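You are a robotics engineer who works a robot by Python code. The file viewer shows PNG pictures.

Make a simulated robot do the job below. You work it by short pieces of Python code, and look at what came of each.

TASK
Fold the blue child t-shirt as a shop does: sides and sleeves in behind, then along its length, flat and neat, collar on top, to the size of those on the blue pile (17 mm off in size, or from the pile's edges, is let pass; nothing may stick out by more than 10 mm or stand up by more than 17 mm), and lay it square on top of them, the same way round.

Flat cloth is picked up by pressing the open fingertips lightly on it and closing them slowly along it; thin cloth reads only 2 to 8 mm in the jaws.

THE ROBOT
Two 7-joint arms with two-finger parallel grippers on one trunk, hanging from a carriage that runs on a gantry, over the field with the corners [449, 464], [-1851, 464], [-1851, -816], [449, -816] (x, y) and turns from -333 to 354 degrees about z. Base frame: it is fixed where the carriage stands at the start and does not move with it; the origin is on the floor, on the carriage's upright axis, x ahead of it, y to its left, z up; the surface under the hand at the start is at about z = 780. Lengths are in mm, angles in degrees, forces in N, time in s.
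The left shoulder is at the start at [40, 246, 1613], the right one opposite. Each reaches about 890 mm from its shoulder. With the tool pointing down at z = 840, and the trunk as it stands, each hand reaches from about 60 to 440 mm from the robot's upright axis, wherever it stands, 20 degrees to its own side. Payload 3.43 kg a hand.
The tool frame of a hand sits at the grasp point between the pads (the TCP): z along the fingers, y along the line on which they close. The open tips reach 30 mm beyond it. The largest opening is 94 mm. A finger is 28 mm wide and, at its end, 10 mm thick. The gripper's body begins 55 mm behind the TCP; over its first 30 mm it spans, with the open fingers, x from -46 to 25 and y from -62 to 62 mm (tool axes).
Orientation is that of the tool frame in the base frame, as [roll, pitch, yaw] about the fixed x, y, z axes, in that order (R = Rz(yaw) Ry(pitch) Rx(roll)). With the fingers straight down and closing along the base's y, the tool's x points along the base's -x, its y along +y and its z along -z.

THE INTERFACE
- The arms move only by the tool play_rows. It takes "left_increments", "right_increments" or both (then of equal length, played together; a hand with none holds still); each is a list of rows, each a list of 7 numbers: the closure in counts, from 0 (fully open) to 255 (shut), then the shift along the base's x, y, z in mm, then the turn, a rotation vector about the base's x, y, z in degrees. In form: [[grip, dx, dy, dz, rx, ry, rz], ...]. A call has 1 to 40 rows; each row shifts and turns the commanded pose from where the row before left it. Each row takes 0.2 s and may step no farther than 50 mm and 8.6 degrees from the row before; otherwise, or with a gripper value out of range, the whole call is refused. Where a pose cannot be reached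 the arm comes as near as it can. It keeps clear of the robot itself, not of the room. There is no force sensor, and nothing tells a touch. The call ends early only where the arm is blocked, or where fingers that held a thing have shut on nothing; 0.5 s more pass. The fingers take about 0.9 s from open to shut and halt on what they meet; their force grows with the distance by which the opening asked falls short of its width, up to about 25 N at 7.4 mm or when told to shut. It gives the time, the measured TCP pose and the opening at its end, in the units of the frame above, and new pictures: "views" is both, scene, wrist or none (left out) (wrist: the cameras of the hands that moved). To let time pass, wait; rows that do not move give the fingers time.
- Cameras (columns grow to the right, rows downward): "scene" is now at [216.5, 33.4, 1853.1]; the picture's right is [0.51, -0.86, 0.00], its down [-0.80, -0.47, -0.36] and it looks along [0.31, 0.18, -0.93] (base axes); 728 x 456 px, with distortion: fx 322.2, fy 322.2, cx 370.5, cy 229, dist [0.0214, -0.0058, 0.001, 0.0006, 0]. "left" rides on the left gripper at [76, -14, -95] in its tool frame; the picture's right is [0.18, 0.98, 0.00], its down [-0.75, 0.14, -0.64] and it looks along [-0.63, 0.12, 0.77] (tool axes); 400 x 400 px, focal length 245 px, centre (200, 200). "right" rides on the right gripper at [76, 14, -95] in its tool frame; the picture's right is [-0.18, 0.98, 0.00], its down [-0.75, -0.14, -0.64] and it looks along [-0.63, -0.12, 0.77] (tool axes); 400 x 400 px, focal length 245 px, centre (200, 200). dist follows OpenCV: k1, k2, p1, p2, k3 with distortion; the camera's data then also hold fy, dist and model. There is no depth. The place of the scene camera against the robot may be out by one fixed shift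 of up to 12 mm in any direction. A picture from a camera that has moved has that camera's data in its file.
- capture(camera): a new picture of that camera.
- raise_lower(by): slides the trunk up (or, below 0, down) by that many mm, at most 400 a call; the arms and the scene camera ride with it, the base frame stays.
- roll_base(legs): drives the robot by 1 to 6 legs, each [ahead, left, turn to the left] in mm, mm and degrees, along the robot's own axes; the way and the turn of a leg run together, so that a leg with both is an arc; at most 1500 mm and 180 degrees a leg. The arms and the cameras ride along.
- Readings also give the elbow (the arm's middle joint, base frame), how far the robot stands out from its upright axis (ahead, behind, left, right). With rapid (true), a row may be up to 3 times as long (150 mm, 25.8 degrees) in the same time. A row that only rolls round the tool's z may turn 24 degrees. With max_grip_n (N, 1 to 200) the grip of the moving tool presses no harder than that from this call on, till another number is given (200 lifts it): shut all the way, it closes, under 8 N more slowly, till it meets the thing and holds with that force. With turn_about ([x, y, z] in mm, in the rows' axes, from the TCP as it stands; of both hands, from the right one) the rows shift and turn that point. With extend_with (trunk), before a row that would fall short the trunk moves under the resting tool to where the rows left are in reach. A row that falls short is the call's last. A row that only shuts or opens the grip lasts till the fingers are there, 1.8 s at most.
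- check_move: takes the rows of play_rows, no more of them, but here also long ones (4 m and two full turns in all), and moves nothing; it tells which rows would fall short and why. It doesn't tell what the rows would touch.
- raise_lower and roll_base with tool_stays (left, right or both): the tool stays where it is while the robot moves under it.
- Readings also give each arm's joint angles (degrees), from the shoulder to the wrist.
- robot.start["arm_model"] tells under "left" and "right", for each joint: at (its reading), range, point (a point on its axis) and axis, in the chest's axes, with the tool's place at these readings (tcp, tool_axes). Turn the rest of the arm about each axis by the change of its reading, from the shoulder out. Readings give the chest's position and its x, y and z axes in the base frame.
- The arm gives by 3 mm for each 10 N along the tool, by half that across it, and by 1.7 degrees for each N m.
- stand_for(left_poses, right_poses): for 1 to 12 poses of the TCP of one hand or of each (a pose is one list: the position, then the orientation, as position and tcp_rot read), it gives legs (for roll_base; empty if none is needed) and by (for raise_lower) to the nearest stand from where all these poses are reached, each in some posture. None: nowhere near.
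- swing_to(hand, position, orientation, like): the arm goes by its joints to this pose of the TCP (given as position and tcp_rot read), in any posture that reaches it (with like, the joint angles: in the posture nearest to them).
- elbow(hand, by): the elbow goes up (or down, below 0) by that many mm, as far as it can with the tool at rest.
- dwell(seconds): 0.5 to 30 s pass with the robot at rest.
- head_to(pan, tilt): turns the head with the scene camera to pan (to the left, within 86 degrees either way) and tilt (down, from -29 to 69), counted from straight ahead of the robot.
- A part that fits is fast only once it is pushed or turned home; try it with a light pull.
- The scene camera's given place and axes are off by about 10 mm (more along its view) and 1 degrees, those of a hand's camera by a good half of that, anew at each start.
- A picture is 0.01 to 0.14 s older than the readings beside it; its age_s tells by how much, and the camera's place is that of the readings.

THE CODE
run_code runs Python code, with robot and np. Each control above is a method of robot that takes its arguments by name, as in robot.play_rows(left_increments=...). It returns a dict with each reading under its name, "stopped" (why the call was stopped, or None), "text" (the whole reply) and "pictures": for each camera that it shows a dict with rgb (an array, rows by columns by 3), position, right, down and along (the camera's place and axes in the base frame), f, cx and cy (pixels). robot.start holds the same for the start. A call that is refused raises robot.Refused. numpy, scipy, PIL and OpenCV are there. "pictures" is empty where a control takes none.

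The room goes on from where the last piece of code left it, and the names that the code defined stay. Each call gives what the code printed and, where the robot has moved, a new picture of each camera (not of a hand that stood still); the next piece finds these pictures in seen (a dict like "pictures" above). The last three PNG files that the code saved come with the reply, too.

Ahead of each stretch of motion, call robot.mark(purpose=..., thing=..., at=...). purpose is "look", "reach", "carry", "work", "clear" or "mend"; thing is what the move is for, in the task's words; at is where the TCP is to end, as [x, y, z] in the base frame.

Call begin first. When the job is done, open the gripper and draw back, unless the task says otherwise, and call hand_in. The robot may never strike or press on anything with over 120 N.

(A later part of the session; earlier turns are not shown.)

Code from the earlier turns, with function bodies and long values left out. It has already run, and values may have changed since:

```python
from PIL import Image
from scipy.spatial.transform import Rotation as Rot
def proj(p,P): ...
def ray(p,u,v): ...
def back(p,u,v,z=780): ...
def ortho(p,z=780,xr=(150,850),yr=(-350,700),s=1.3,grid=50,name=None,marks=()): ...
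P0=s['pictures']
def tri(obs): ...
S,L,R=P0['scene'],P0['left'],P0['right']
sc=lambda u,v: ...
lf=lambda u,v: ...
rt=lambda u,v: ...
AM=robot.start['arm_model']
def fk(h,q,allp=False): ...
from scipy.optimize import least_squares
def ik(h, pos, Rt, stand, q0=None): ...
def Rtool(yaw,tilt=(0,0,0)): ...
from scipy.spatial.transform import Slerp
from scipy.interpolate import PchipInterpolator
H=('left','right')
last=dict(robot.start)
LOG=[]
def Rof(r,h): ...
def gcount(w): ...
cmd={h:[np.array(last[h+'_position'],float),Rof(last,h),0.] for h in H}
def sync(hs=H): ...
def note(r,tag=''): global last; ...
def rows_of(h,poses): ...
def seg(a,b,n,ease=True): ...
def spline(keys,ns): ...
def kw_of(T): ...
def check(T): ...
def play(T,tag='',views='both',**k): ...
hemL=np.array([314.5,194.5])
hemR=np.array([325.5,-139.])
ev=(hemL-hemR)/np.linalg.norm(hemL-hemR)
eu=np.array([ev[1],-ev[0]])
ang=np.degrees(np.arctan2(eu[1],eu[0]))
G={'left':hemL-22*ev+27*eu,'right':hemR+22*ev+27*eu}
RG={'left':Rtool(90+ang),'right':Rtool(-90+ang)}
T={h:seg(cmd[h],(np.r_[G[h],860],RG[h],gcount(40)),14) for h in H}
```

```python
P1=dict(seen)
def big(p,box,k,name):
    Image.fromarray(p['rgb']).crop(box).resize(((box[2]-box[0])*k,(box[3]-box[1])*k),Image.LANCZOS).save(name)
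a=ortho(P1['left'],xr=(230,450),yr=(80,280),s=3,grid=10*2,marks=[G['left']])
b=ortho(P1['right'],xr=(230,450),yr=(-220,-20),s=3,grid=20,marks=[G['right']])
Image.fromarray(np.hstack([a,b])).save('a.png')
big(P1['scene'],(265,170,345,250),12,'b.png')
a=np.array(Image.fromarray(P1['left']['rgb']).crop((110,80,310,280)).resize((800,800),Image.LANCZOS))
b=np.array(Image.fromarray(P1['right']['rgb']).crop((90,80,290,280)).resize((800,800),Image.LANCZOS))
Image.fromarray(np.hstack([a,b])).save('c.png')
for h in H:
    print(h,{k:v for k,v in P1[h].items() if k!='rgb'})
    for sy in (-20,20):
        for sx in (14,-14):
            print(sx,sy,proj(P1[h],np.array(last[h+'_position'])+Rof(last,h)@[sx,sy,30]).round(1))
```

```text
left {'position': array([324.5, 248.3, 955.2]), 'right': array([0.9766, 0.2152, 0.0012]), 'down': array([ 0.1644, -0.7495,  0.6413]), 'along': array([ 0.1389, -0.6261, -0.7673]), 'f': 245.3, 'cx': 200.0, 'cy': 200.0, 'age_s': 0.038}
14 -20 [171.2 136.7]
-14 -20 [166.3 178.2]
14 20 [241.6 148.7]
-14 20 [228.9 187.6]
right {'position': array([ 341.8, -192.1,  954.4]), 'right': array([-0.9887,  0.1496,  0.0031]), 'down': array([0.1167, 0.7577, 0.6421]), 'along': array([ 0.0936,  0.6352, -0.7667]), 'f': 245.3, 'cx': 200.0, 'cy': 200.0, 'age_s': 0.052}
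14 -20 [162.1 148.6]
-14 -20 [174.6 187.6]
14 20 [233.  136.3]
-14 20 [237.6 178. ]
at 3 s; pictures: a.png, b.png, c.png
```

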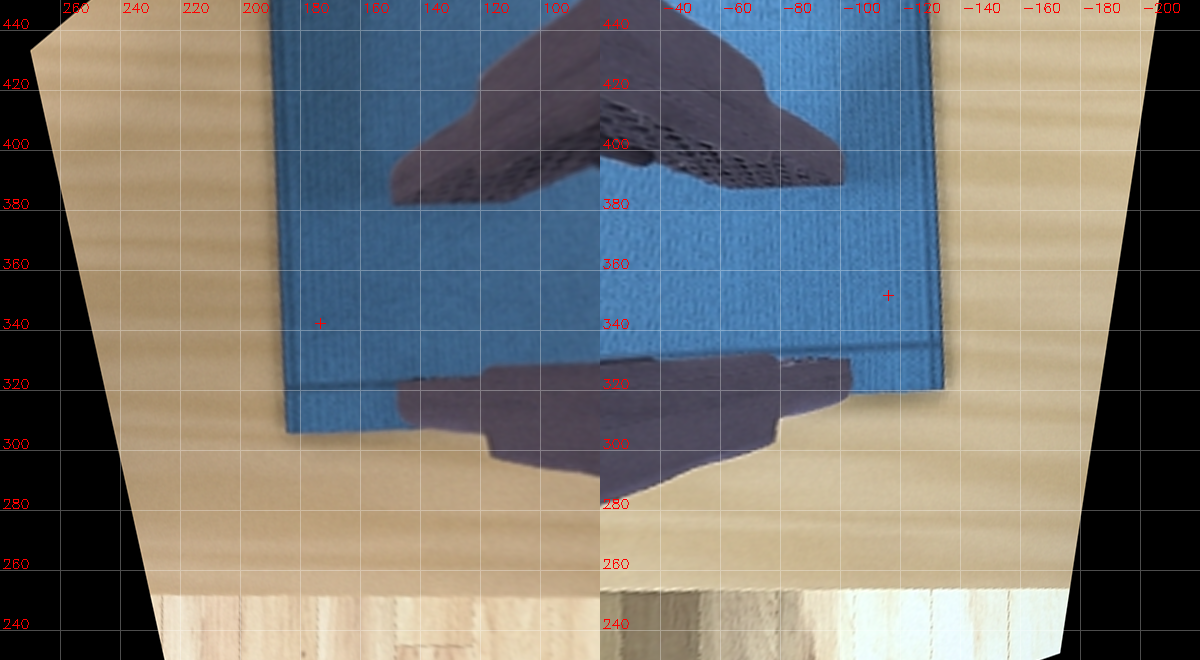

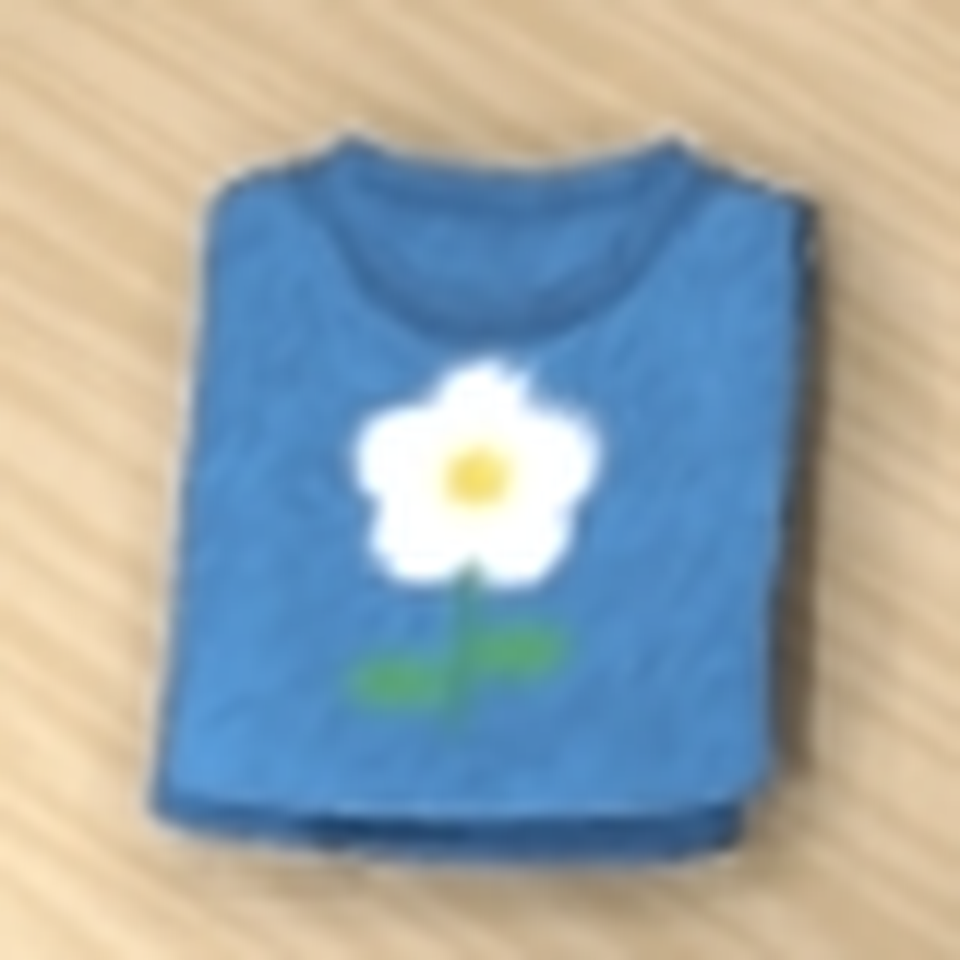

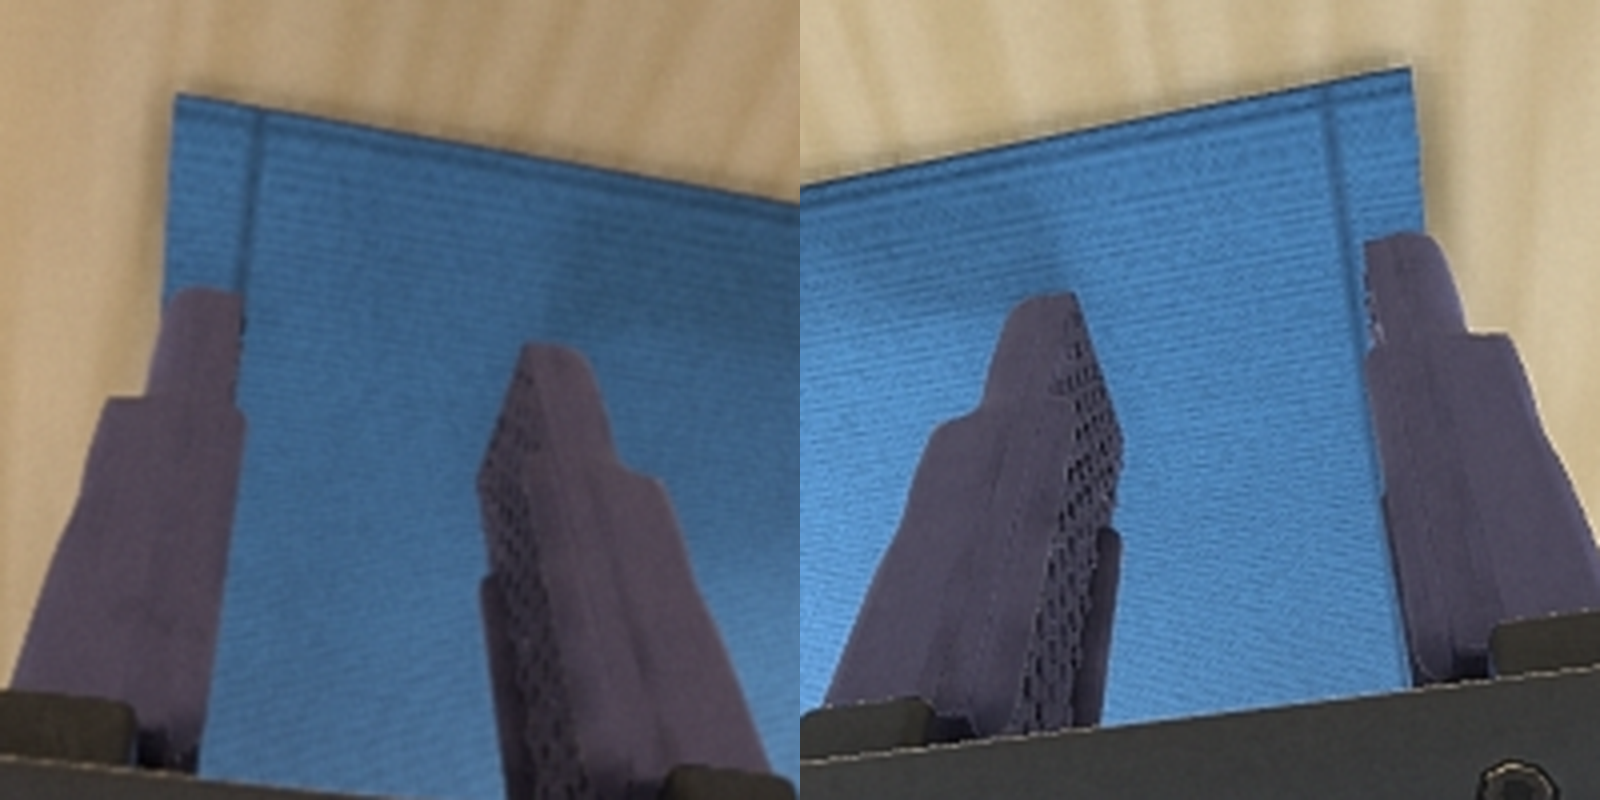

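```python
NOM={'left':np.array([76,-14,-95.]),'right':np.array([76,14,-95.])}
def cam_axes(p): return np.array([p['right'],p['down'],p['along']]).T
def fix(p,e):
    q=dict(p);A=cam_axes(p)
    q['position']=np.array(p['position'])+A@e[:3]
    B=A@Rot.from_rotvec(np.radians(e[3:6])).as_matrix()
    q['right'],q['down'],q['along']=B.T
    return q
r0=robot.start;r1=last
def toolpose(r,h): return np.array(r[h+'_position'],float),Rof(r,h)
# observations: (camera name, picture, feature, u, v)
OBS=[]
def add(c,p,d,k=1,o=(0,0)):
    for n,(u,v) in d.items(): OBS.append((c,p,n,o[0]+u/k,o[1]+v/k))
add('scene',P0['scene'],dict(s_hemL=(417,692),s_hemR=(790,904),s_fl=(767,455),s_pitL=(563,427),s_pitR=(917,607),s_slL=(521,423),s_slR=(953,645),t_corner=(1145,474)),4,(240,130))
add('left',P0['left'],dict(s_fl=(182,365),s_pitL=(408,317),s_slL=(460,305),s_tipL=(516,420),s_stem=(163,257),p_fl=(820,323)),2.5)
add('right',P0['right'],dict(s_fl=(832,336),s_pitR=(587,302),s_slR=(532,294),s_tipR=(485,419),s_stem=(847,217),t_corner=(479,542)),2.5)
add('scene',P1['scene'],dict(p_fl=(477,478)),12,(265,170))
add('left',P1['left'],dict(s_hemL=(176,93)),4,(110,80))
add('right',P1['right'],dict(s_hemR=(610,67)),4,(90,80))
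# finger tip corners: cam, pic, reading, sx, sy, u, v
FO=[]
for sx,sy,u,v in [(1,-1,305,363),(1,1,710,434),(-1,1,672,512)]: FO.append(('left',P0['left'],r0,sx,sy,u/2.5,v/2.5))
for sx,sy,u,v in [(1,-1,287,403),(-1,-1,327,489),(1,1,700,330),(-1,1,699,437)]: FO.append(('right',P0['right'],r0,sx,sy,u/2.5,v/2.5))
for sx,sy,u,v in [(1,-1,241,293),(1,1,527,343),(-1,1,478,485)]: FO.append(('left',P1['left'],r1,sx,sy,110+u/4,80+v/4))
for sx,sy,u,v in [(1,-1,273,293),(-1,-1,322,440),(1,1,565,241)]: FO.append(('right',P1['right'],r1,sx,sy,90+u/4,80+v/4))
SO=[('left',P0['left'],r0,i,u/2.5,v/2.5) for i,(u,v) in enumerate([(163,740),(350,757),(757,793),(905,806)])]+[('right',P0['right'],r0,i,u/2.5,v/2.5) for i,(u,v) in enumerate([(84,759),(241,742),(673,695),(874,675)])]
def bundle(verbose=True):
    names=sorted({o[2] for o in OBS});ix={n:i for i,n in enumerate(names)}
    X0=np.array([next(back(o[1],o[3],o[4],800 if n[0]=='p' else 782) for o in OBS if o[2]==n) for n in names])
    ci={'scene':0,'left':1,'right':2}
    x0=np.r_[np.zeros(18),13,30,0,25,-58,25,48,782,780,X0.ravel()]
    def f(x):
        E=x[:18].reshape(3,6);w,tz,dy,sx_,sz_,y1,y2,zs,zt=x[18:27];X=x[27:].reshape(-1,3);r=[]
        for c,p,n,u,v in OBS: r+=list((proj(fix(p,E[ci[c]]),X[ix[n]])-[u,v])/0.6)
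        for c,p,rd,sx,sy,u,v in FO:
            o,Rm=toolpose(rd,c);r+=list((proj(fix(p,E[ci[c]]),o+Rm@[sx*w,sy*(rd[c+'_width']/2+dy),tz])-[u,v])/1.2)
        for c,p,rd,i,u,v in SO:
            o,Rm=toolpose(rd,c);r+=list((proj(fix(p,E[ci[c]]),o+Rm@[sx_,[-y2,-y1,y1,y2][i],sz_])-[u,v])/0.7)
        r+=list(E[0]/[9,9,14,.8,.8,.8])+list(E[1]/[4,4,5,.5,.5,.5])+list(E[2]/[4,4,5,.5,.5,.5])+[(tz-30)/0.7,dy/0.5,(zt-780)/3,(zs-zt-2.5)/1.5]
        for n in names:
            if n[0]=='s': r.append((X[ix[n],2]-zs)/0.7)
            if n[0]=='t': r.append((X[ix[n],2]-zt)/0.3)
            if n[0]=='p': r.append((X[ix[n],2]-800)/40)
        return np.array(r)
    s=least_squares(f,x0)
    E={c:s.x[:18].reshape(3,6)[i] for c,i in ci.items()};X={n:s.x[27:].reshape(-1,3)[i] for n,i in ix.items()}
    if verbose:
        print('rms',np.sqrt(np.mean(s.fun**2)).round(2),'max',np.abs(s.fun).max().round(1),'geom',s.x[18:27].round(1))
        for c in E: print(c,E[c].round(2))
        for n in X: print(n,X[n].round(1))
    return E,X
E,X=bundle()
cf=lambda c,p=None: fix(seen[c] if p is None else p,E[c])
zp=X['p_fl'][2]
ortho(cf('scene',P1['scene']),z=zp,xr=(350,680),yr=(330,660),s=2.5,grid=20,name='a.png')
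ortho(cf('left',P0['left']),z=zp,xr=(350,680),yr=(330,660),s=2.5,grid=20,name='b.png')
ortho(cf('scene',P1['scene']),z=782,xr=(230,820),yr=(-270,330),s=1.8,grid=50,name='c.png');
```

```text
rms 0.59 max 2.0 geom [ 1.340e+01  2.990e+01  7.000e-01  2.380e+01 -6.250e+01  2.170e+01
  3.950e+01  7.832e+02  7.805e+02]
scene [-3.26  0.08 -1.41  0.13 -0.33 -0.45]
left [-2.1  -6.95 -3.18  0.19  0.59 -0.18]
right [-0.45 -0.78 -1.49  0.38  0.4   0.03]
p_fl [508.6 493.4 797.9]
s_fl [635.9  43.2 783.3]
s_hemL [304.2 194.  783.2]
s_hemR [ 319.6 -138.1  783.2]
s_pitL [565.4 207.8 783.2]
s_pitR [ 579.7 -126.3  783.1]
s_slL [549.5 242.9 783.2]
s_slR [ 567.  -163.2  783.2]
s_stem [554.7  40.8 783. ]
s_tipL [636.  302.1 783.2]
s_tipR [ 658.9 -214.   783.2]
t_corner [ 790.2 -245.8  780.6]
at 3 s; pictures: a.png, b.png, c.png
```

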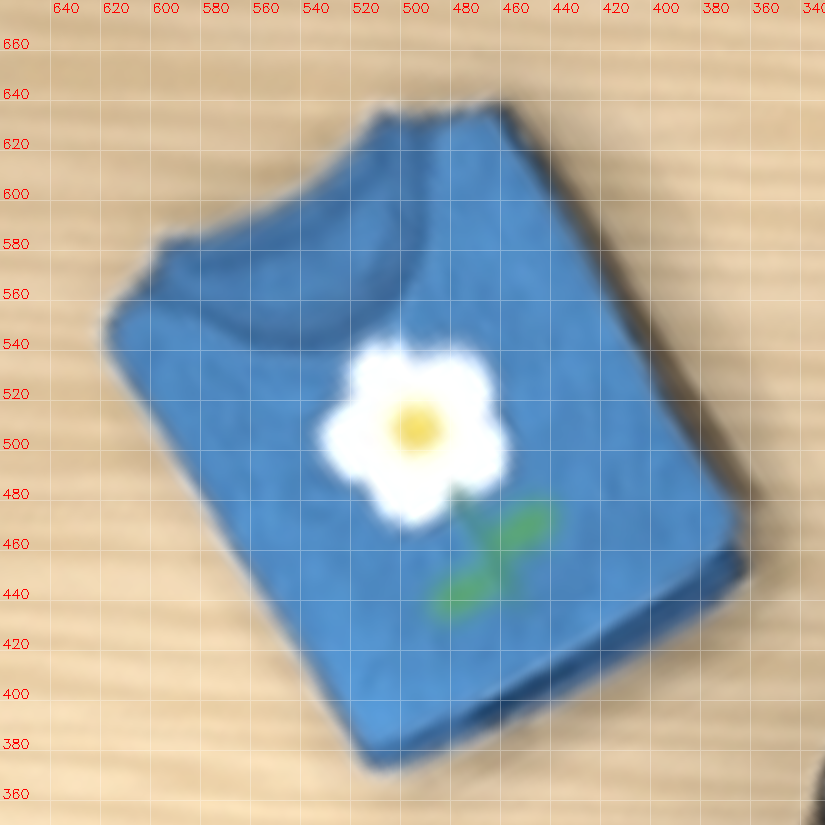

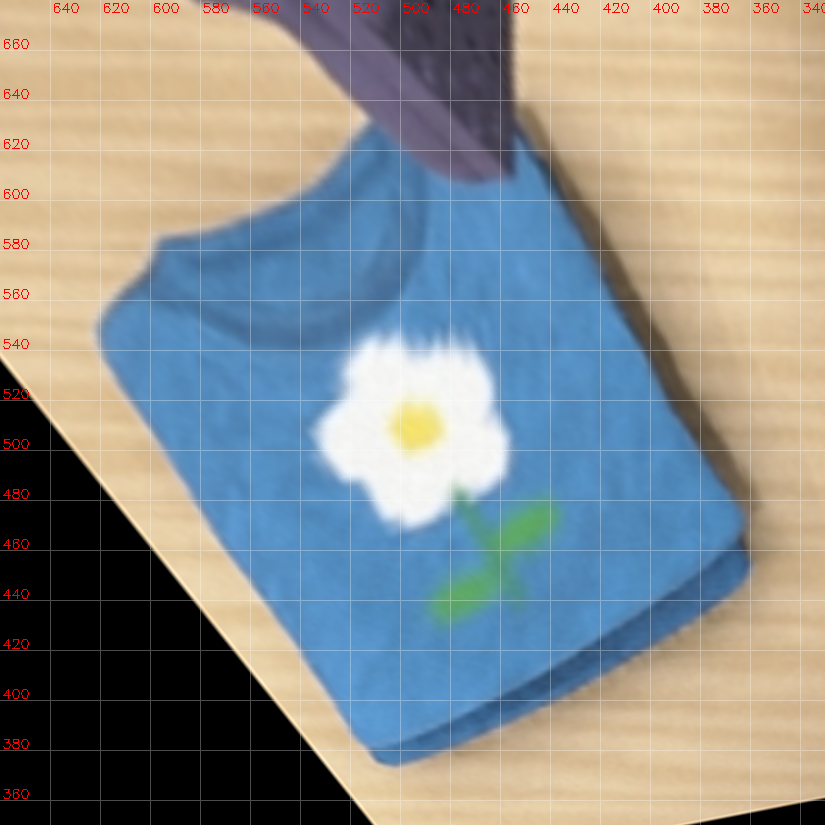

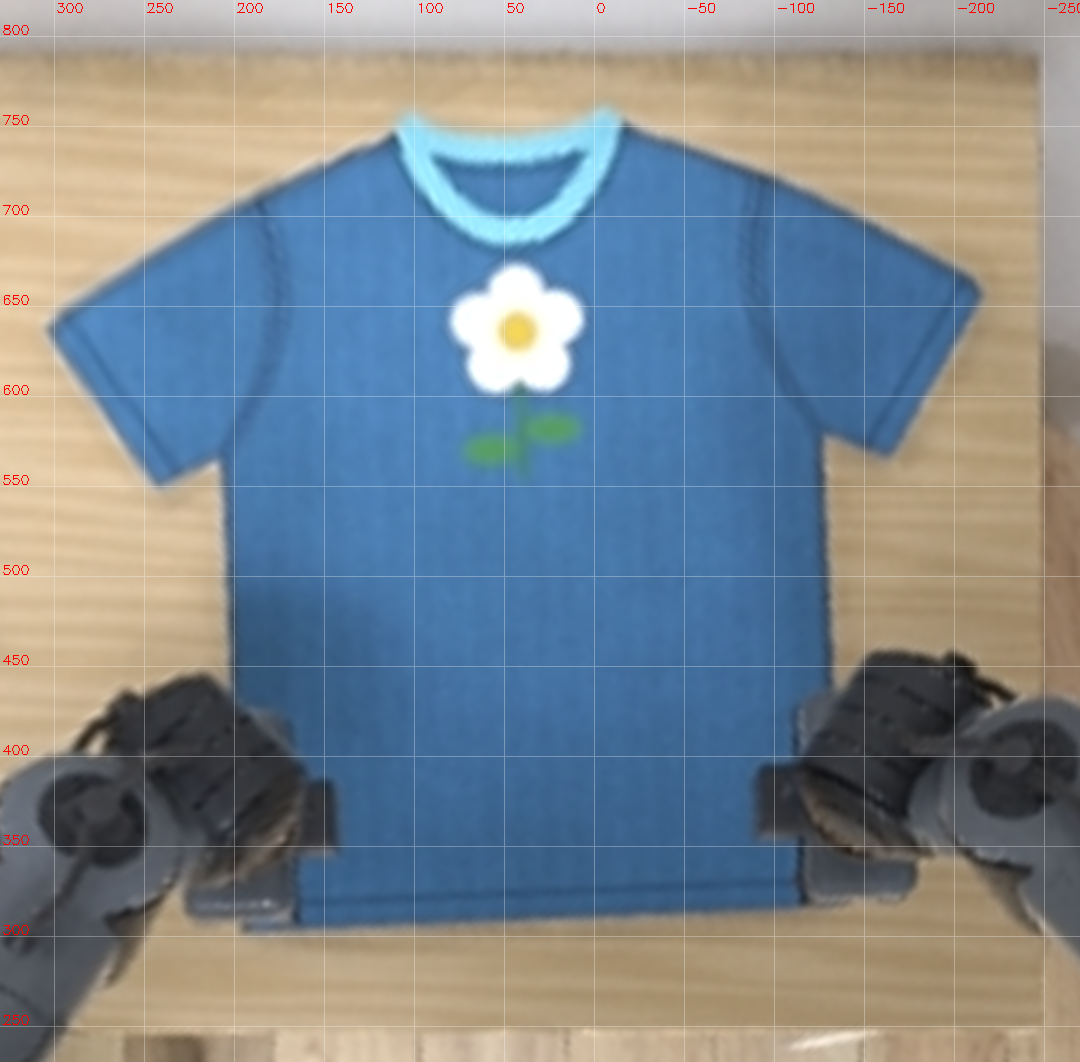

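```python
hemL=X['s_hemL'][:2].copy();hemR=X['s_hemR'][:2].copy()
ev=(hemL-hemR)/np.linalg.norm(hemL-hemR);eu=np.array([ev[1],-ev[0]]);ang=np.degrees(np.arctan2(eu[1],eu[0]))
G={'left':hemL-22*ev+28*eu,'right':hemR+22*ev+28*eu}
RG={'left':Rtool(90+ang),'right':Rtool(-90+ang)}
g40=gcount(40)
T={h:spline([tuple(cmd[h]),(np.r_[G[h],818],RG[h],g40),(np.r_[G[h],809.5],RG[h],g40)],[3,3]) for h in H}
check(T)
robot.mark(purpose='reach',thing='hem corners of the blue t-shirt',at=[float(G['left'][0]),float(G['left'][1]),809.5])
r=play(T,'touch hem')
```

```text
left_increments 6 max step 19.0 0.3
right_increments 6 max step 18.7 0.3
every row is in reach
touch hem t 4.8 stopped None base [-1.7, -3.0, -0.1] chest [-0.0, -0.1, 1613.8]
   left [334.2, 173.3, 812.2] [-179.7, -0.1, 92.4] w 39.8 q [10.8, 5.1, -32.0, 36.2, -13.7, -42.2, -47.4] cmd [333.2 173.3 809.5]
   right [348.4, -113.8, 812.2] [179.6, 0.1, -87.4] w 39.8 q [20.5, -3.0, -42.3, 19.4, -14.7, -36.1, -42.8] cmd [ 346.6 -114.8  809.5]
at 5 s; pictures: scene, right, left
```

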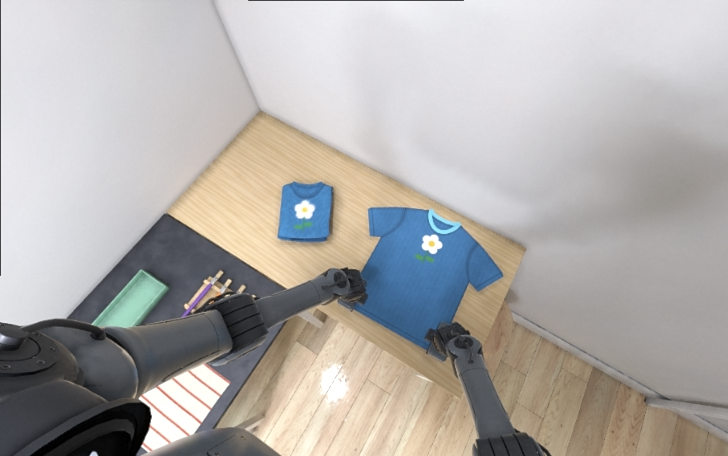

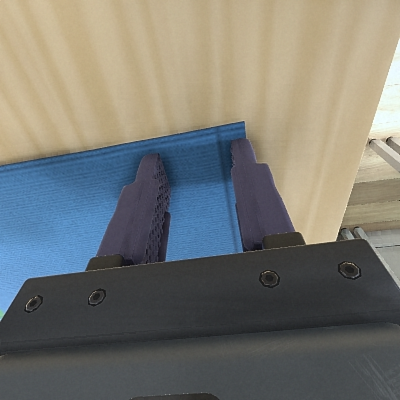

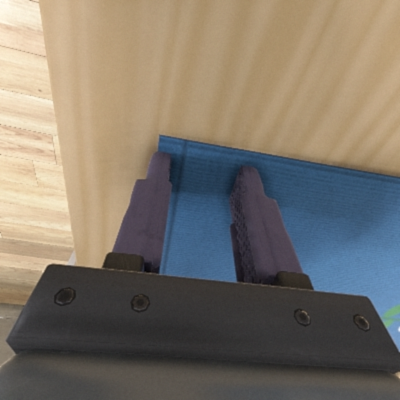

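```python
T={h:[(cmd[h][0],cmd[h][1],gcount(w)) for w in (33,26,19,13,0,0)] for h in H}
robot.mark(purpose='reach',thing='hem corners of the blue t-shirt',at=[float(G['left'][0]),float(G['left'][1]),812.])
r=play(T,'pinch hem')
def hands(name='c.png',box=(100,70,300,270),k=4):
    Image.fromarray(np.hstack([np.array(Image.fromarray(last['pictures'][h]['rgb']).crop(box).resize(((box[2]-box[0])*k,(box[3]-box[1])*k),Image.LANCZOS)) for h in H if h in last['pictures']])).save(name)
hands()
```

```text
pinch hem t 8.8 stopped None base [-1.6, -3.0, -0.1] chest [0.4, 0.0, 1613.3]
   left [335.8, 172.7, 812.4] [179.6, 0.1, 92.5] w 3.7 q [10.4, 5.4, -32.2, 37.0, -13.3, -41.9, -47.2] cmd [333.2 173.3 809.5]
   right [348.9, -112.8, 812.3] [-180.0, 0.0, -87.0] w 3.7 q [19.8, -2.5, -43.1, 21.2, -14.6, -36.6, -42.3] cmd [ 346.6 -114.8  809.5]
at 9 s; pictures: scene, right, left, c.png
```

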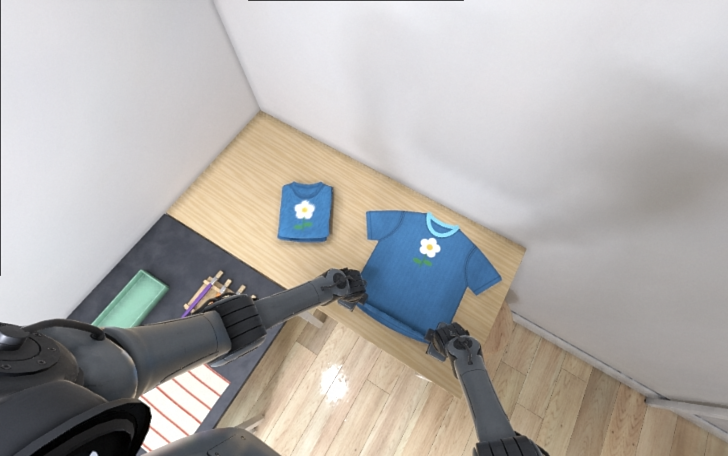

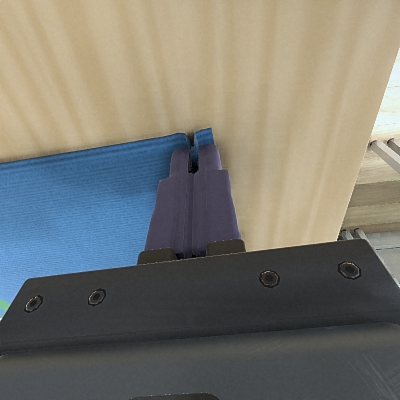

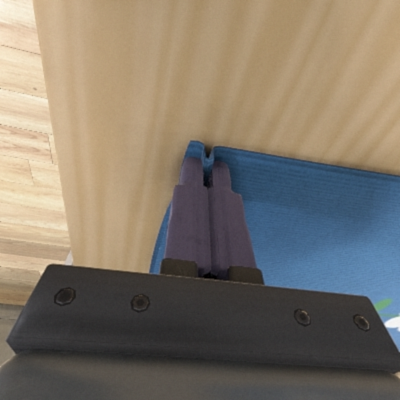

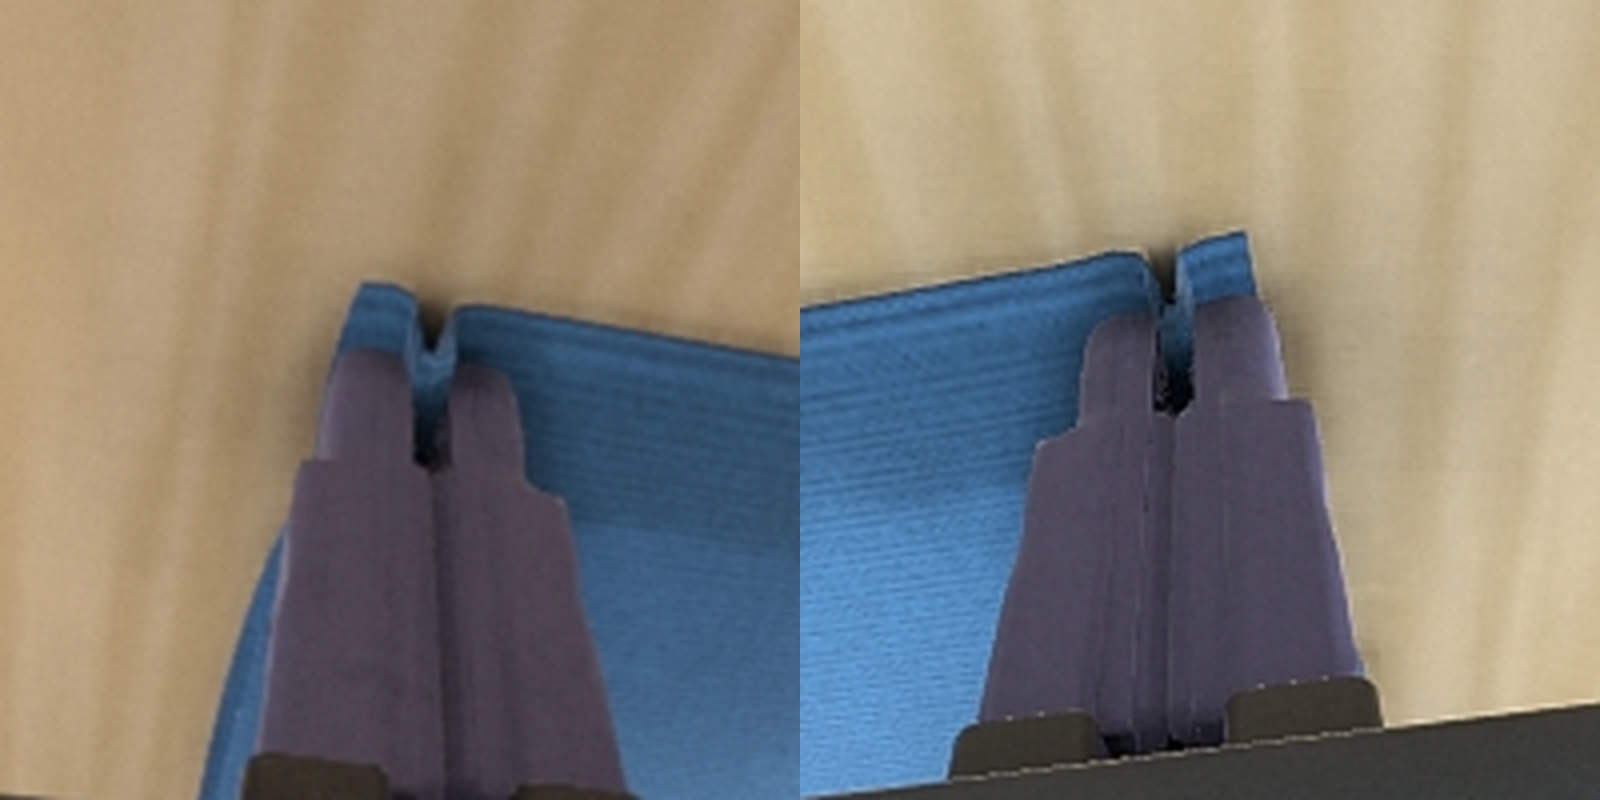

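```python
YC=38.;HW=144.
def pair(x,z,tilt=0,yc=None,g=255,hw=None):
    yc=YC if yc is None else yc;hw=HW if hw is None else hw
    return {'left':(np.array([x,yc+hw,z]),Rtool(90,(0,tilt,0)),g),'right':(np.array([x,yc-hw,z]),Rtool(-90,(0,tilt,0)),g)}
for x,z,tl in [(280,1225,0),(275,1222,-8),(265,1220,0),(290,1230,0)]:
    ks=[pair(340,900,0,31),pair(320,1070,tl/2,35),pair(x,z,tl)]
    T={h:spline([tuple(cmd[h])]+[k[h] for k in ks],[5,6,7]) for h in H}
    print(x,z,tl);check(T)
```

```text
280 1225 0
left_increments 18 max step 31.1 0.5
right_increments 18 max step 31.0 0.5
every row is in reach
275 1222 -8
left_increments 18 max step 31.1 0.7
right_increments 18 max step 31.0 0.7
every row is in reach
265 1220 0
left_increments 18 max step 31.1 0.5
right_increments 18 max step 31.0 0.5
every row is in reach
290 1230 0
left_increments 18 max step 31.0 0.5
right_increments 18 max step 30.9 0.5
every row is in reach
at 9 s; pictures: scene
```

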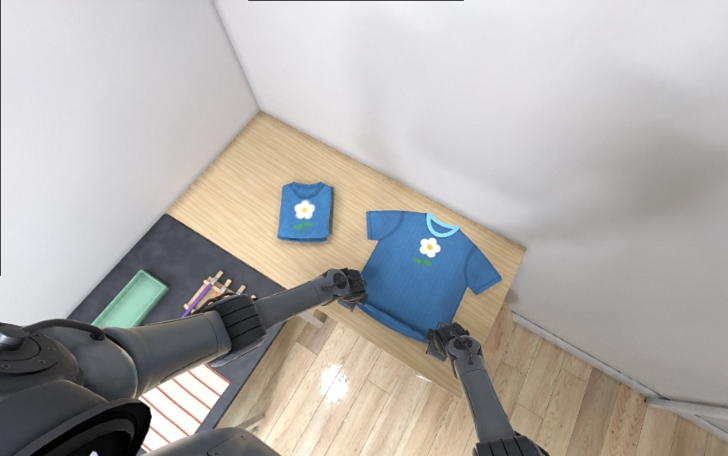

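```python
ks=[pair(342,900,0,31,hw=143.5),pair(325,1070,0,35,hw=143.5),pair(272,1226,0,hw=143.5)]
T={h:spline([tuple(cmd[h])]+[k[h] for k in ks],[5,6,8]) for h in H}
check(T)
robot.mark(purpose='work',thing='turn the blue t-shirt face down',at=[272.,YC+HW,1226.])
r=play(T,'hang')
big(r['pictures']['scene'],(250,200,600,456),3,'a.png')
```

```text
left_increments 19 max step 31.2 0.5
right_increments 19 max step 31.2 0.5
every row is in reach
hang t 15.6 stopped None base [-1.6, -3.0, -0.1] chest [-0.1, 0.0, 1613.7]
   left [271.4, 181.8, 1226.4] [-179.9, 0.1, 90.1] w 3.5 q [81.9, 43.0, -110.2, 135.6, -75.6, -22.3, 90.9] cmd [ 272.   181.5 1226. ]
   right [271.5, -105.9, 1225.4] [179.9, -0.1, -90.1] w 3.5 q [78.1, 27.4, -104.9, 130.0, -81.2, -21.1, 102.5] cmd [ 272.  -105.5 1226. ]
at 16 s; pictures: scene, right, left, a.png
```

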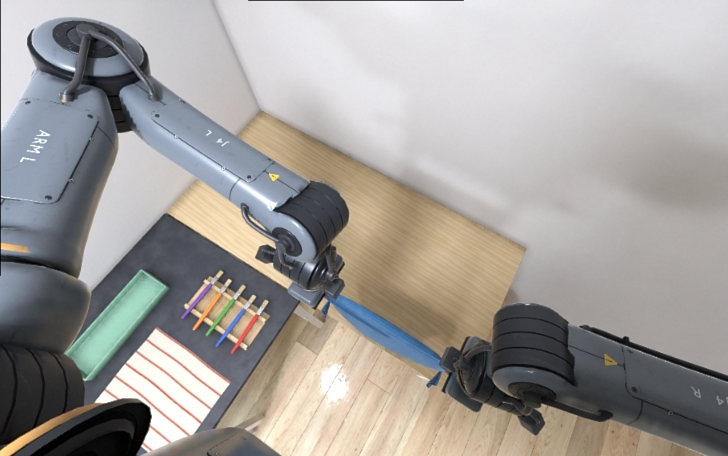

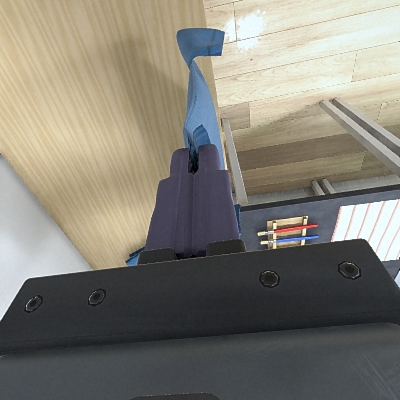

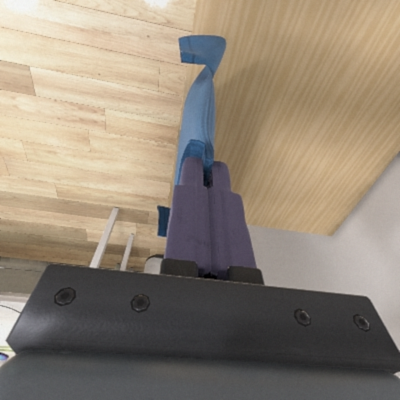

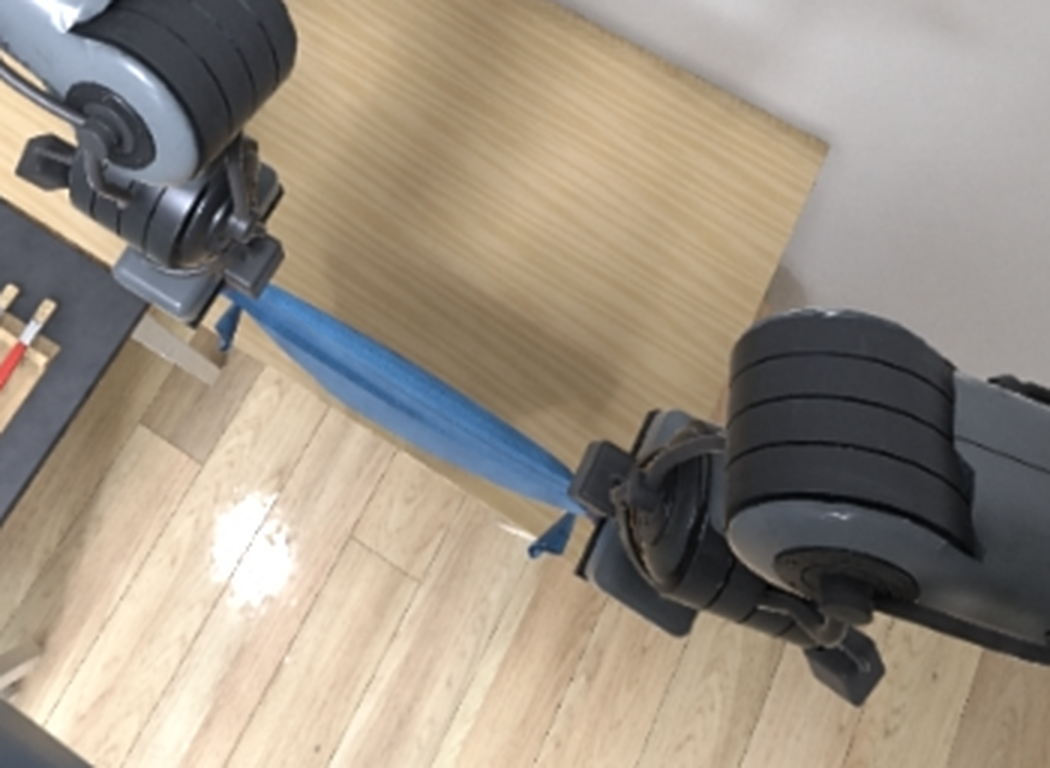

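```python
hands('c.png',(130,10,270,250),5)
for h,pts in (('left',[(178,38),(226,40),(180,62),(205,66),(160,208),(160,236)]),('right',[(178,32),(224,32),(221,55),(192,60)])):
    p=cf(h,last['pictures'][h])
    for u,v in pts: print(h,u,v,[back(p,u,v,z).round(0) for z in (980,900)])
```

```text
left 178 38 [array([236., 223., 980.]), array([232., 213., 900.])]
left 226 40 [array([291., 231., 980.]), array([301., 224., 900.])]
left 180 62 [array([242., 199., 980.]), array([239., 183., 900.])]
left 205 66 [array([273., 200., 980.]), array([278., 185., 900.])]
left 160 208 [array([240., -46., 980.]), array([ 236., -119.,  900.])]
left 160 236 [array([ 246., -122.,  980.]), array([ 245., -213.,  900.])]
right 178 32 [array([ 286., -158.,  980.]), array([ 293., -152.,  900.])]
right 224 32 [array([ 234., -148.,  980.]), array([ 229., -140.,  900.])]
right 221 55 [array([ 241., -126.,  980.]), array([ 237., -112.,  900.])]
right 192 60 [array([ 276., -127.,  980.]), array([ 281., -114.,  900.])]
at 16 s; pictures: c.png
```

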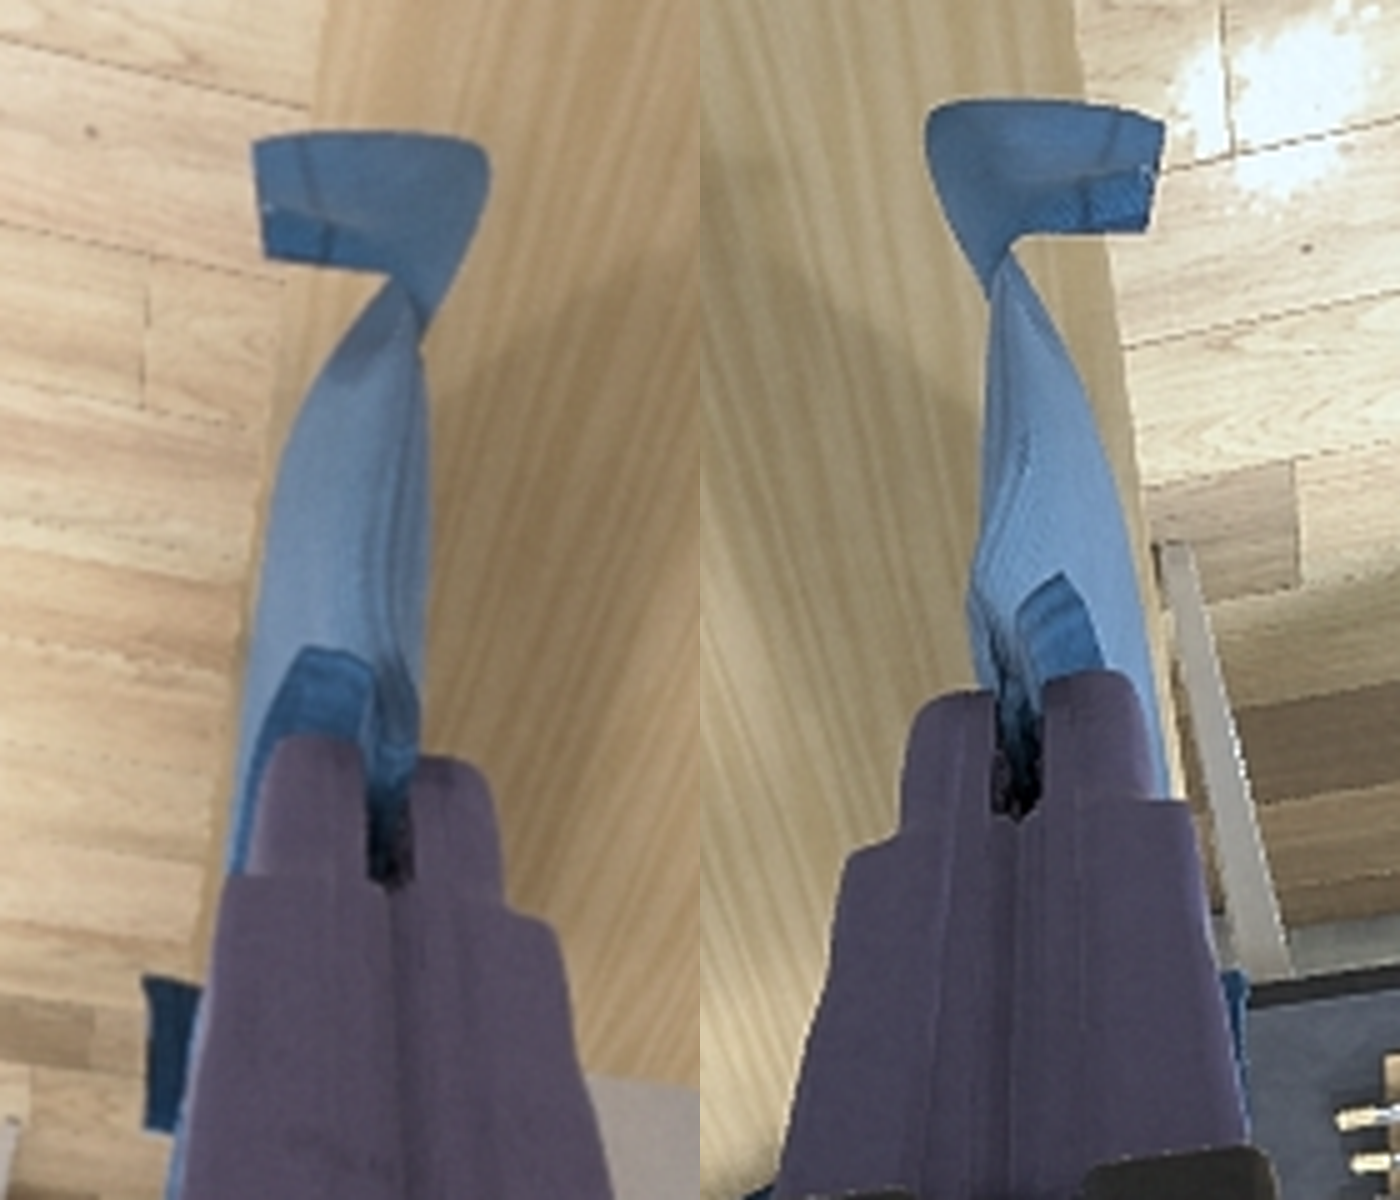

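```python
print(last['time'],last['left_position'],last['right_position'])
ks=[pair(290,1200,hw=143.5),pair(350,1150,hw=143.5),pair(515,1003,hw=143.5)]
T={h:spline([tuple(cmd[h])]+[k[h] for k in ks],[3,4,10]) for h in H}
check(T)
robot.mark(purpose='work',thing='turn the blue t-shirt face down',at=[515.,YC+HW,1003.])
r=play(T,'lay1')
ortho(cf('scene',r['pictures']['scene']),z=782,xr=(200,820),yr=(-270,350),s=1.6,name='a.png');
```

```text
15.6 [271.4, 181.8, 1226.4] [271.5, -105.9, 1225.4]
left_increments 17 max step 23.7 0.0
right_increments 17 max step 23.7 0.0
every row is in reach
lay1 t 22.8 stopped None base [-1.6, -3.0, -0.1] chest [-0.0, 0.0, 1613.5]
   left [515.4, 181.6, 1003.0] [-179.9, 0.1, 90.0] w 3.5 q [64.3, 14.4, -116.3, 50.3, -49.5, -0.2, 41.8] cmd [ 515.   181.5 1003. ]
   right [514.9, -105.1, 1002.5] [179.9, -0.1, -90.0] w 3.5 q [63.2, 3.5, -117.5, 42.7, -51.3, 0.9, 46.2] cmd [ 515.  -105.5 1003. ]
at 23 s; pictures: scene, right, left, a.png
```

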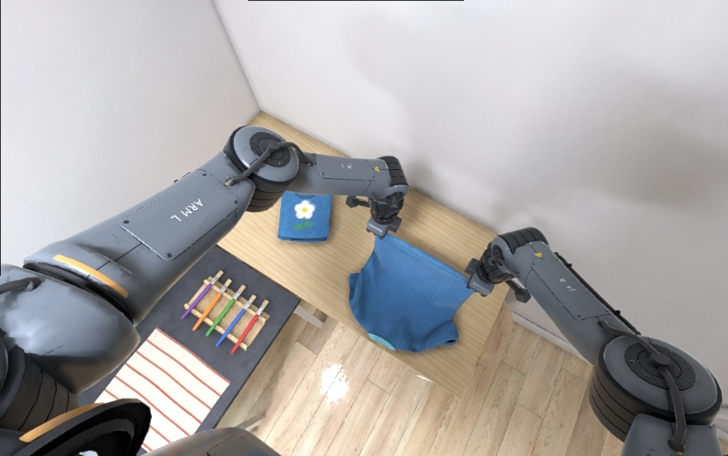

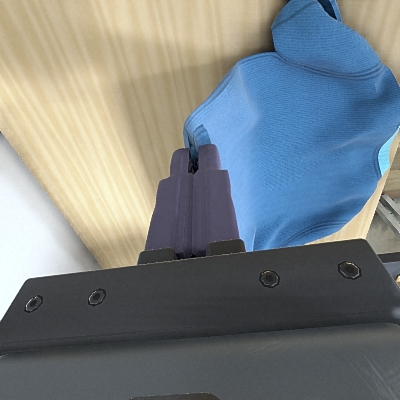

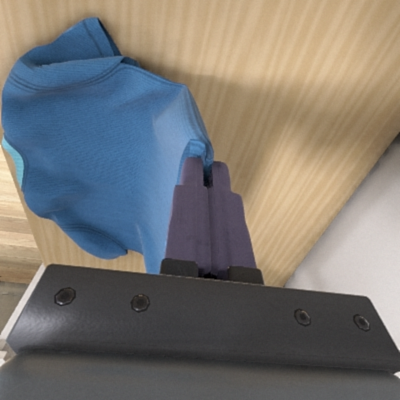

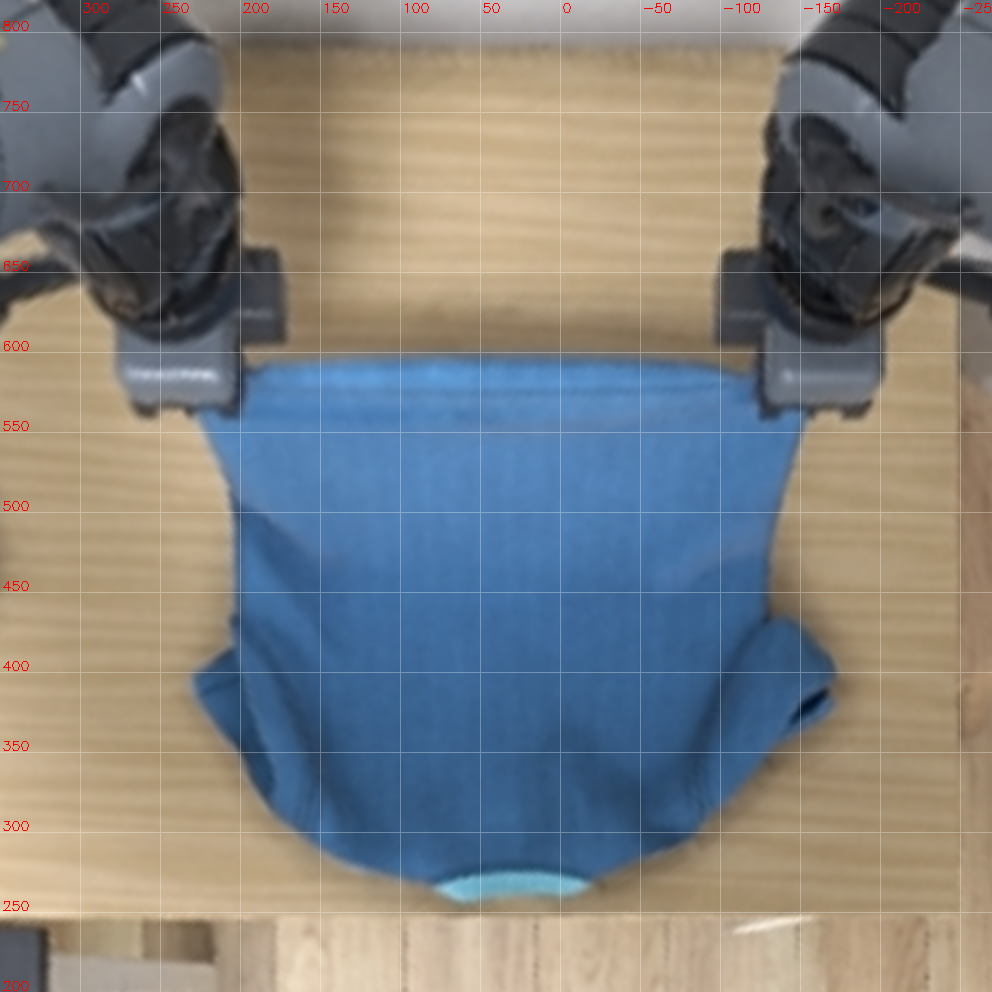

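```python
P3=dict(last['pictures'])
big(P3['left'],(0,0,230,280),4,'a.png');big(P3['right'],(170,0,400,280),4,'b.png');big(P3['scene'],(330,225,490,365),7,'c.png')
```

```text
at 23 s; pictures: a.png, b.png, c.png
```

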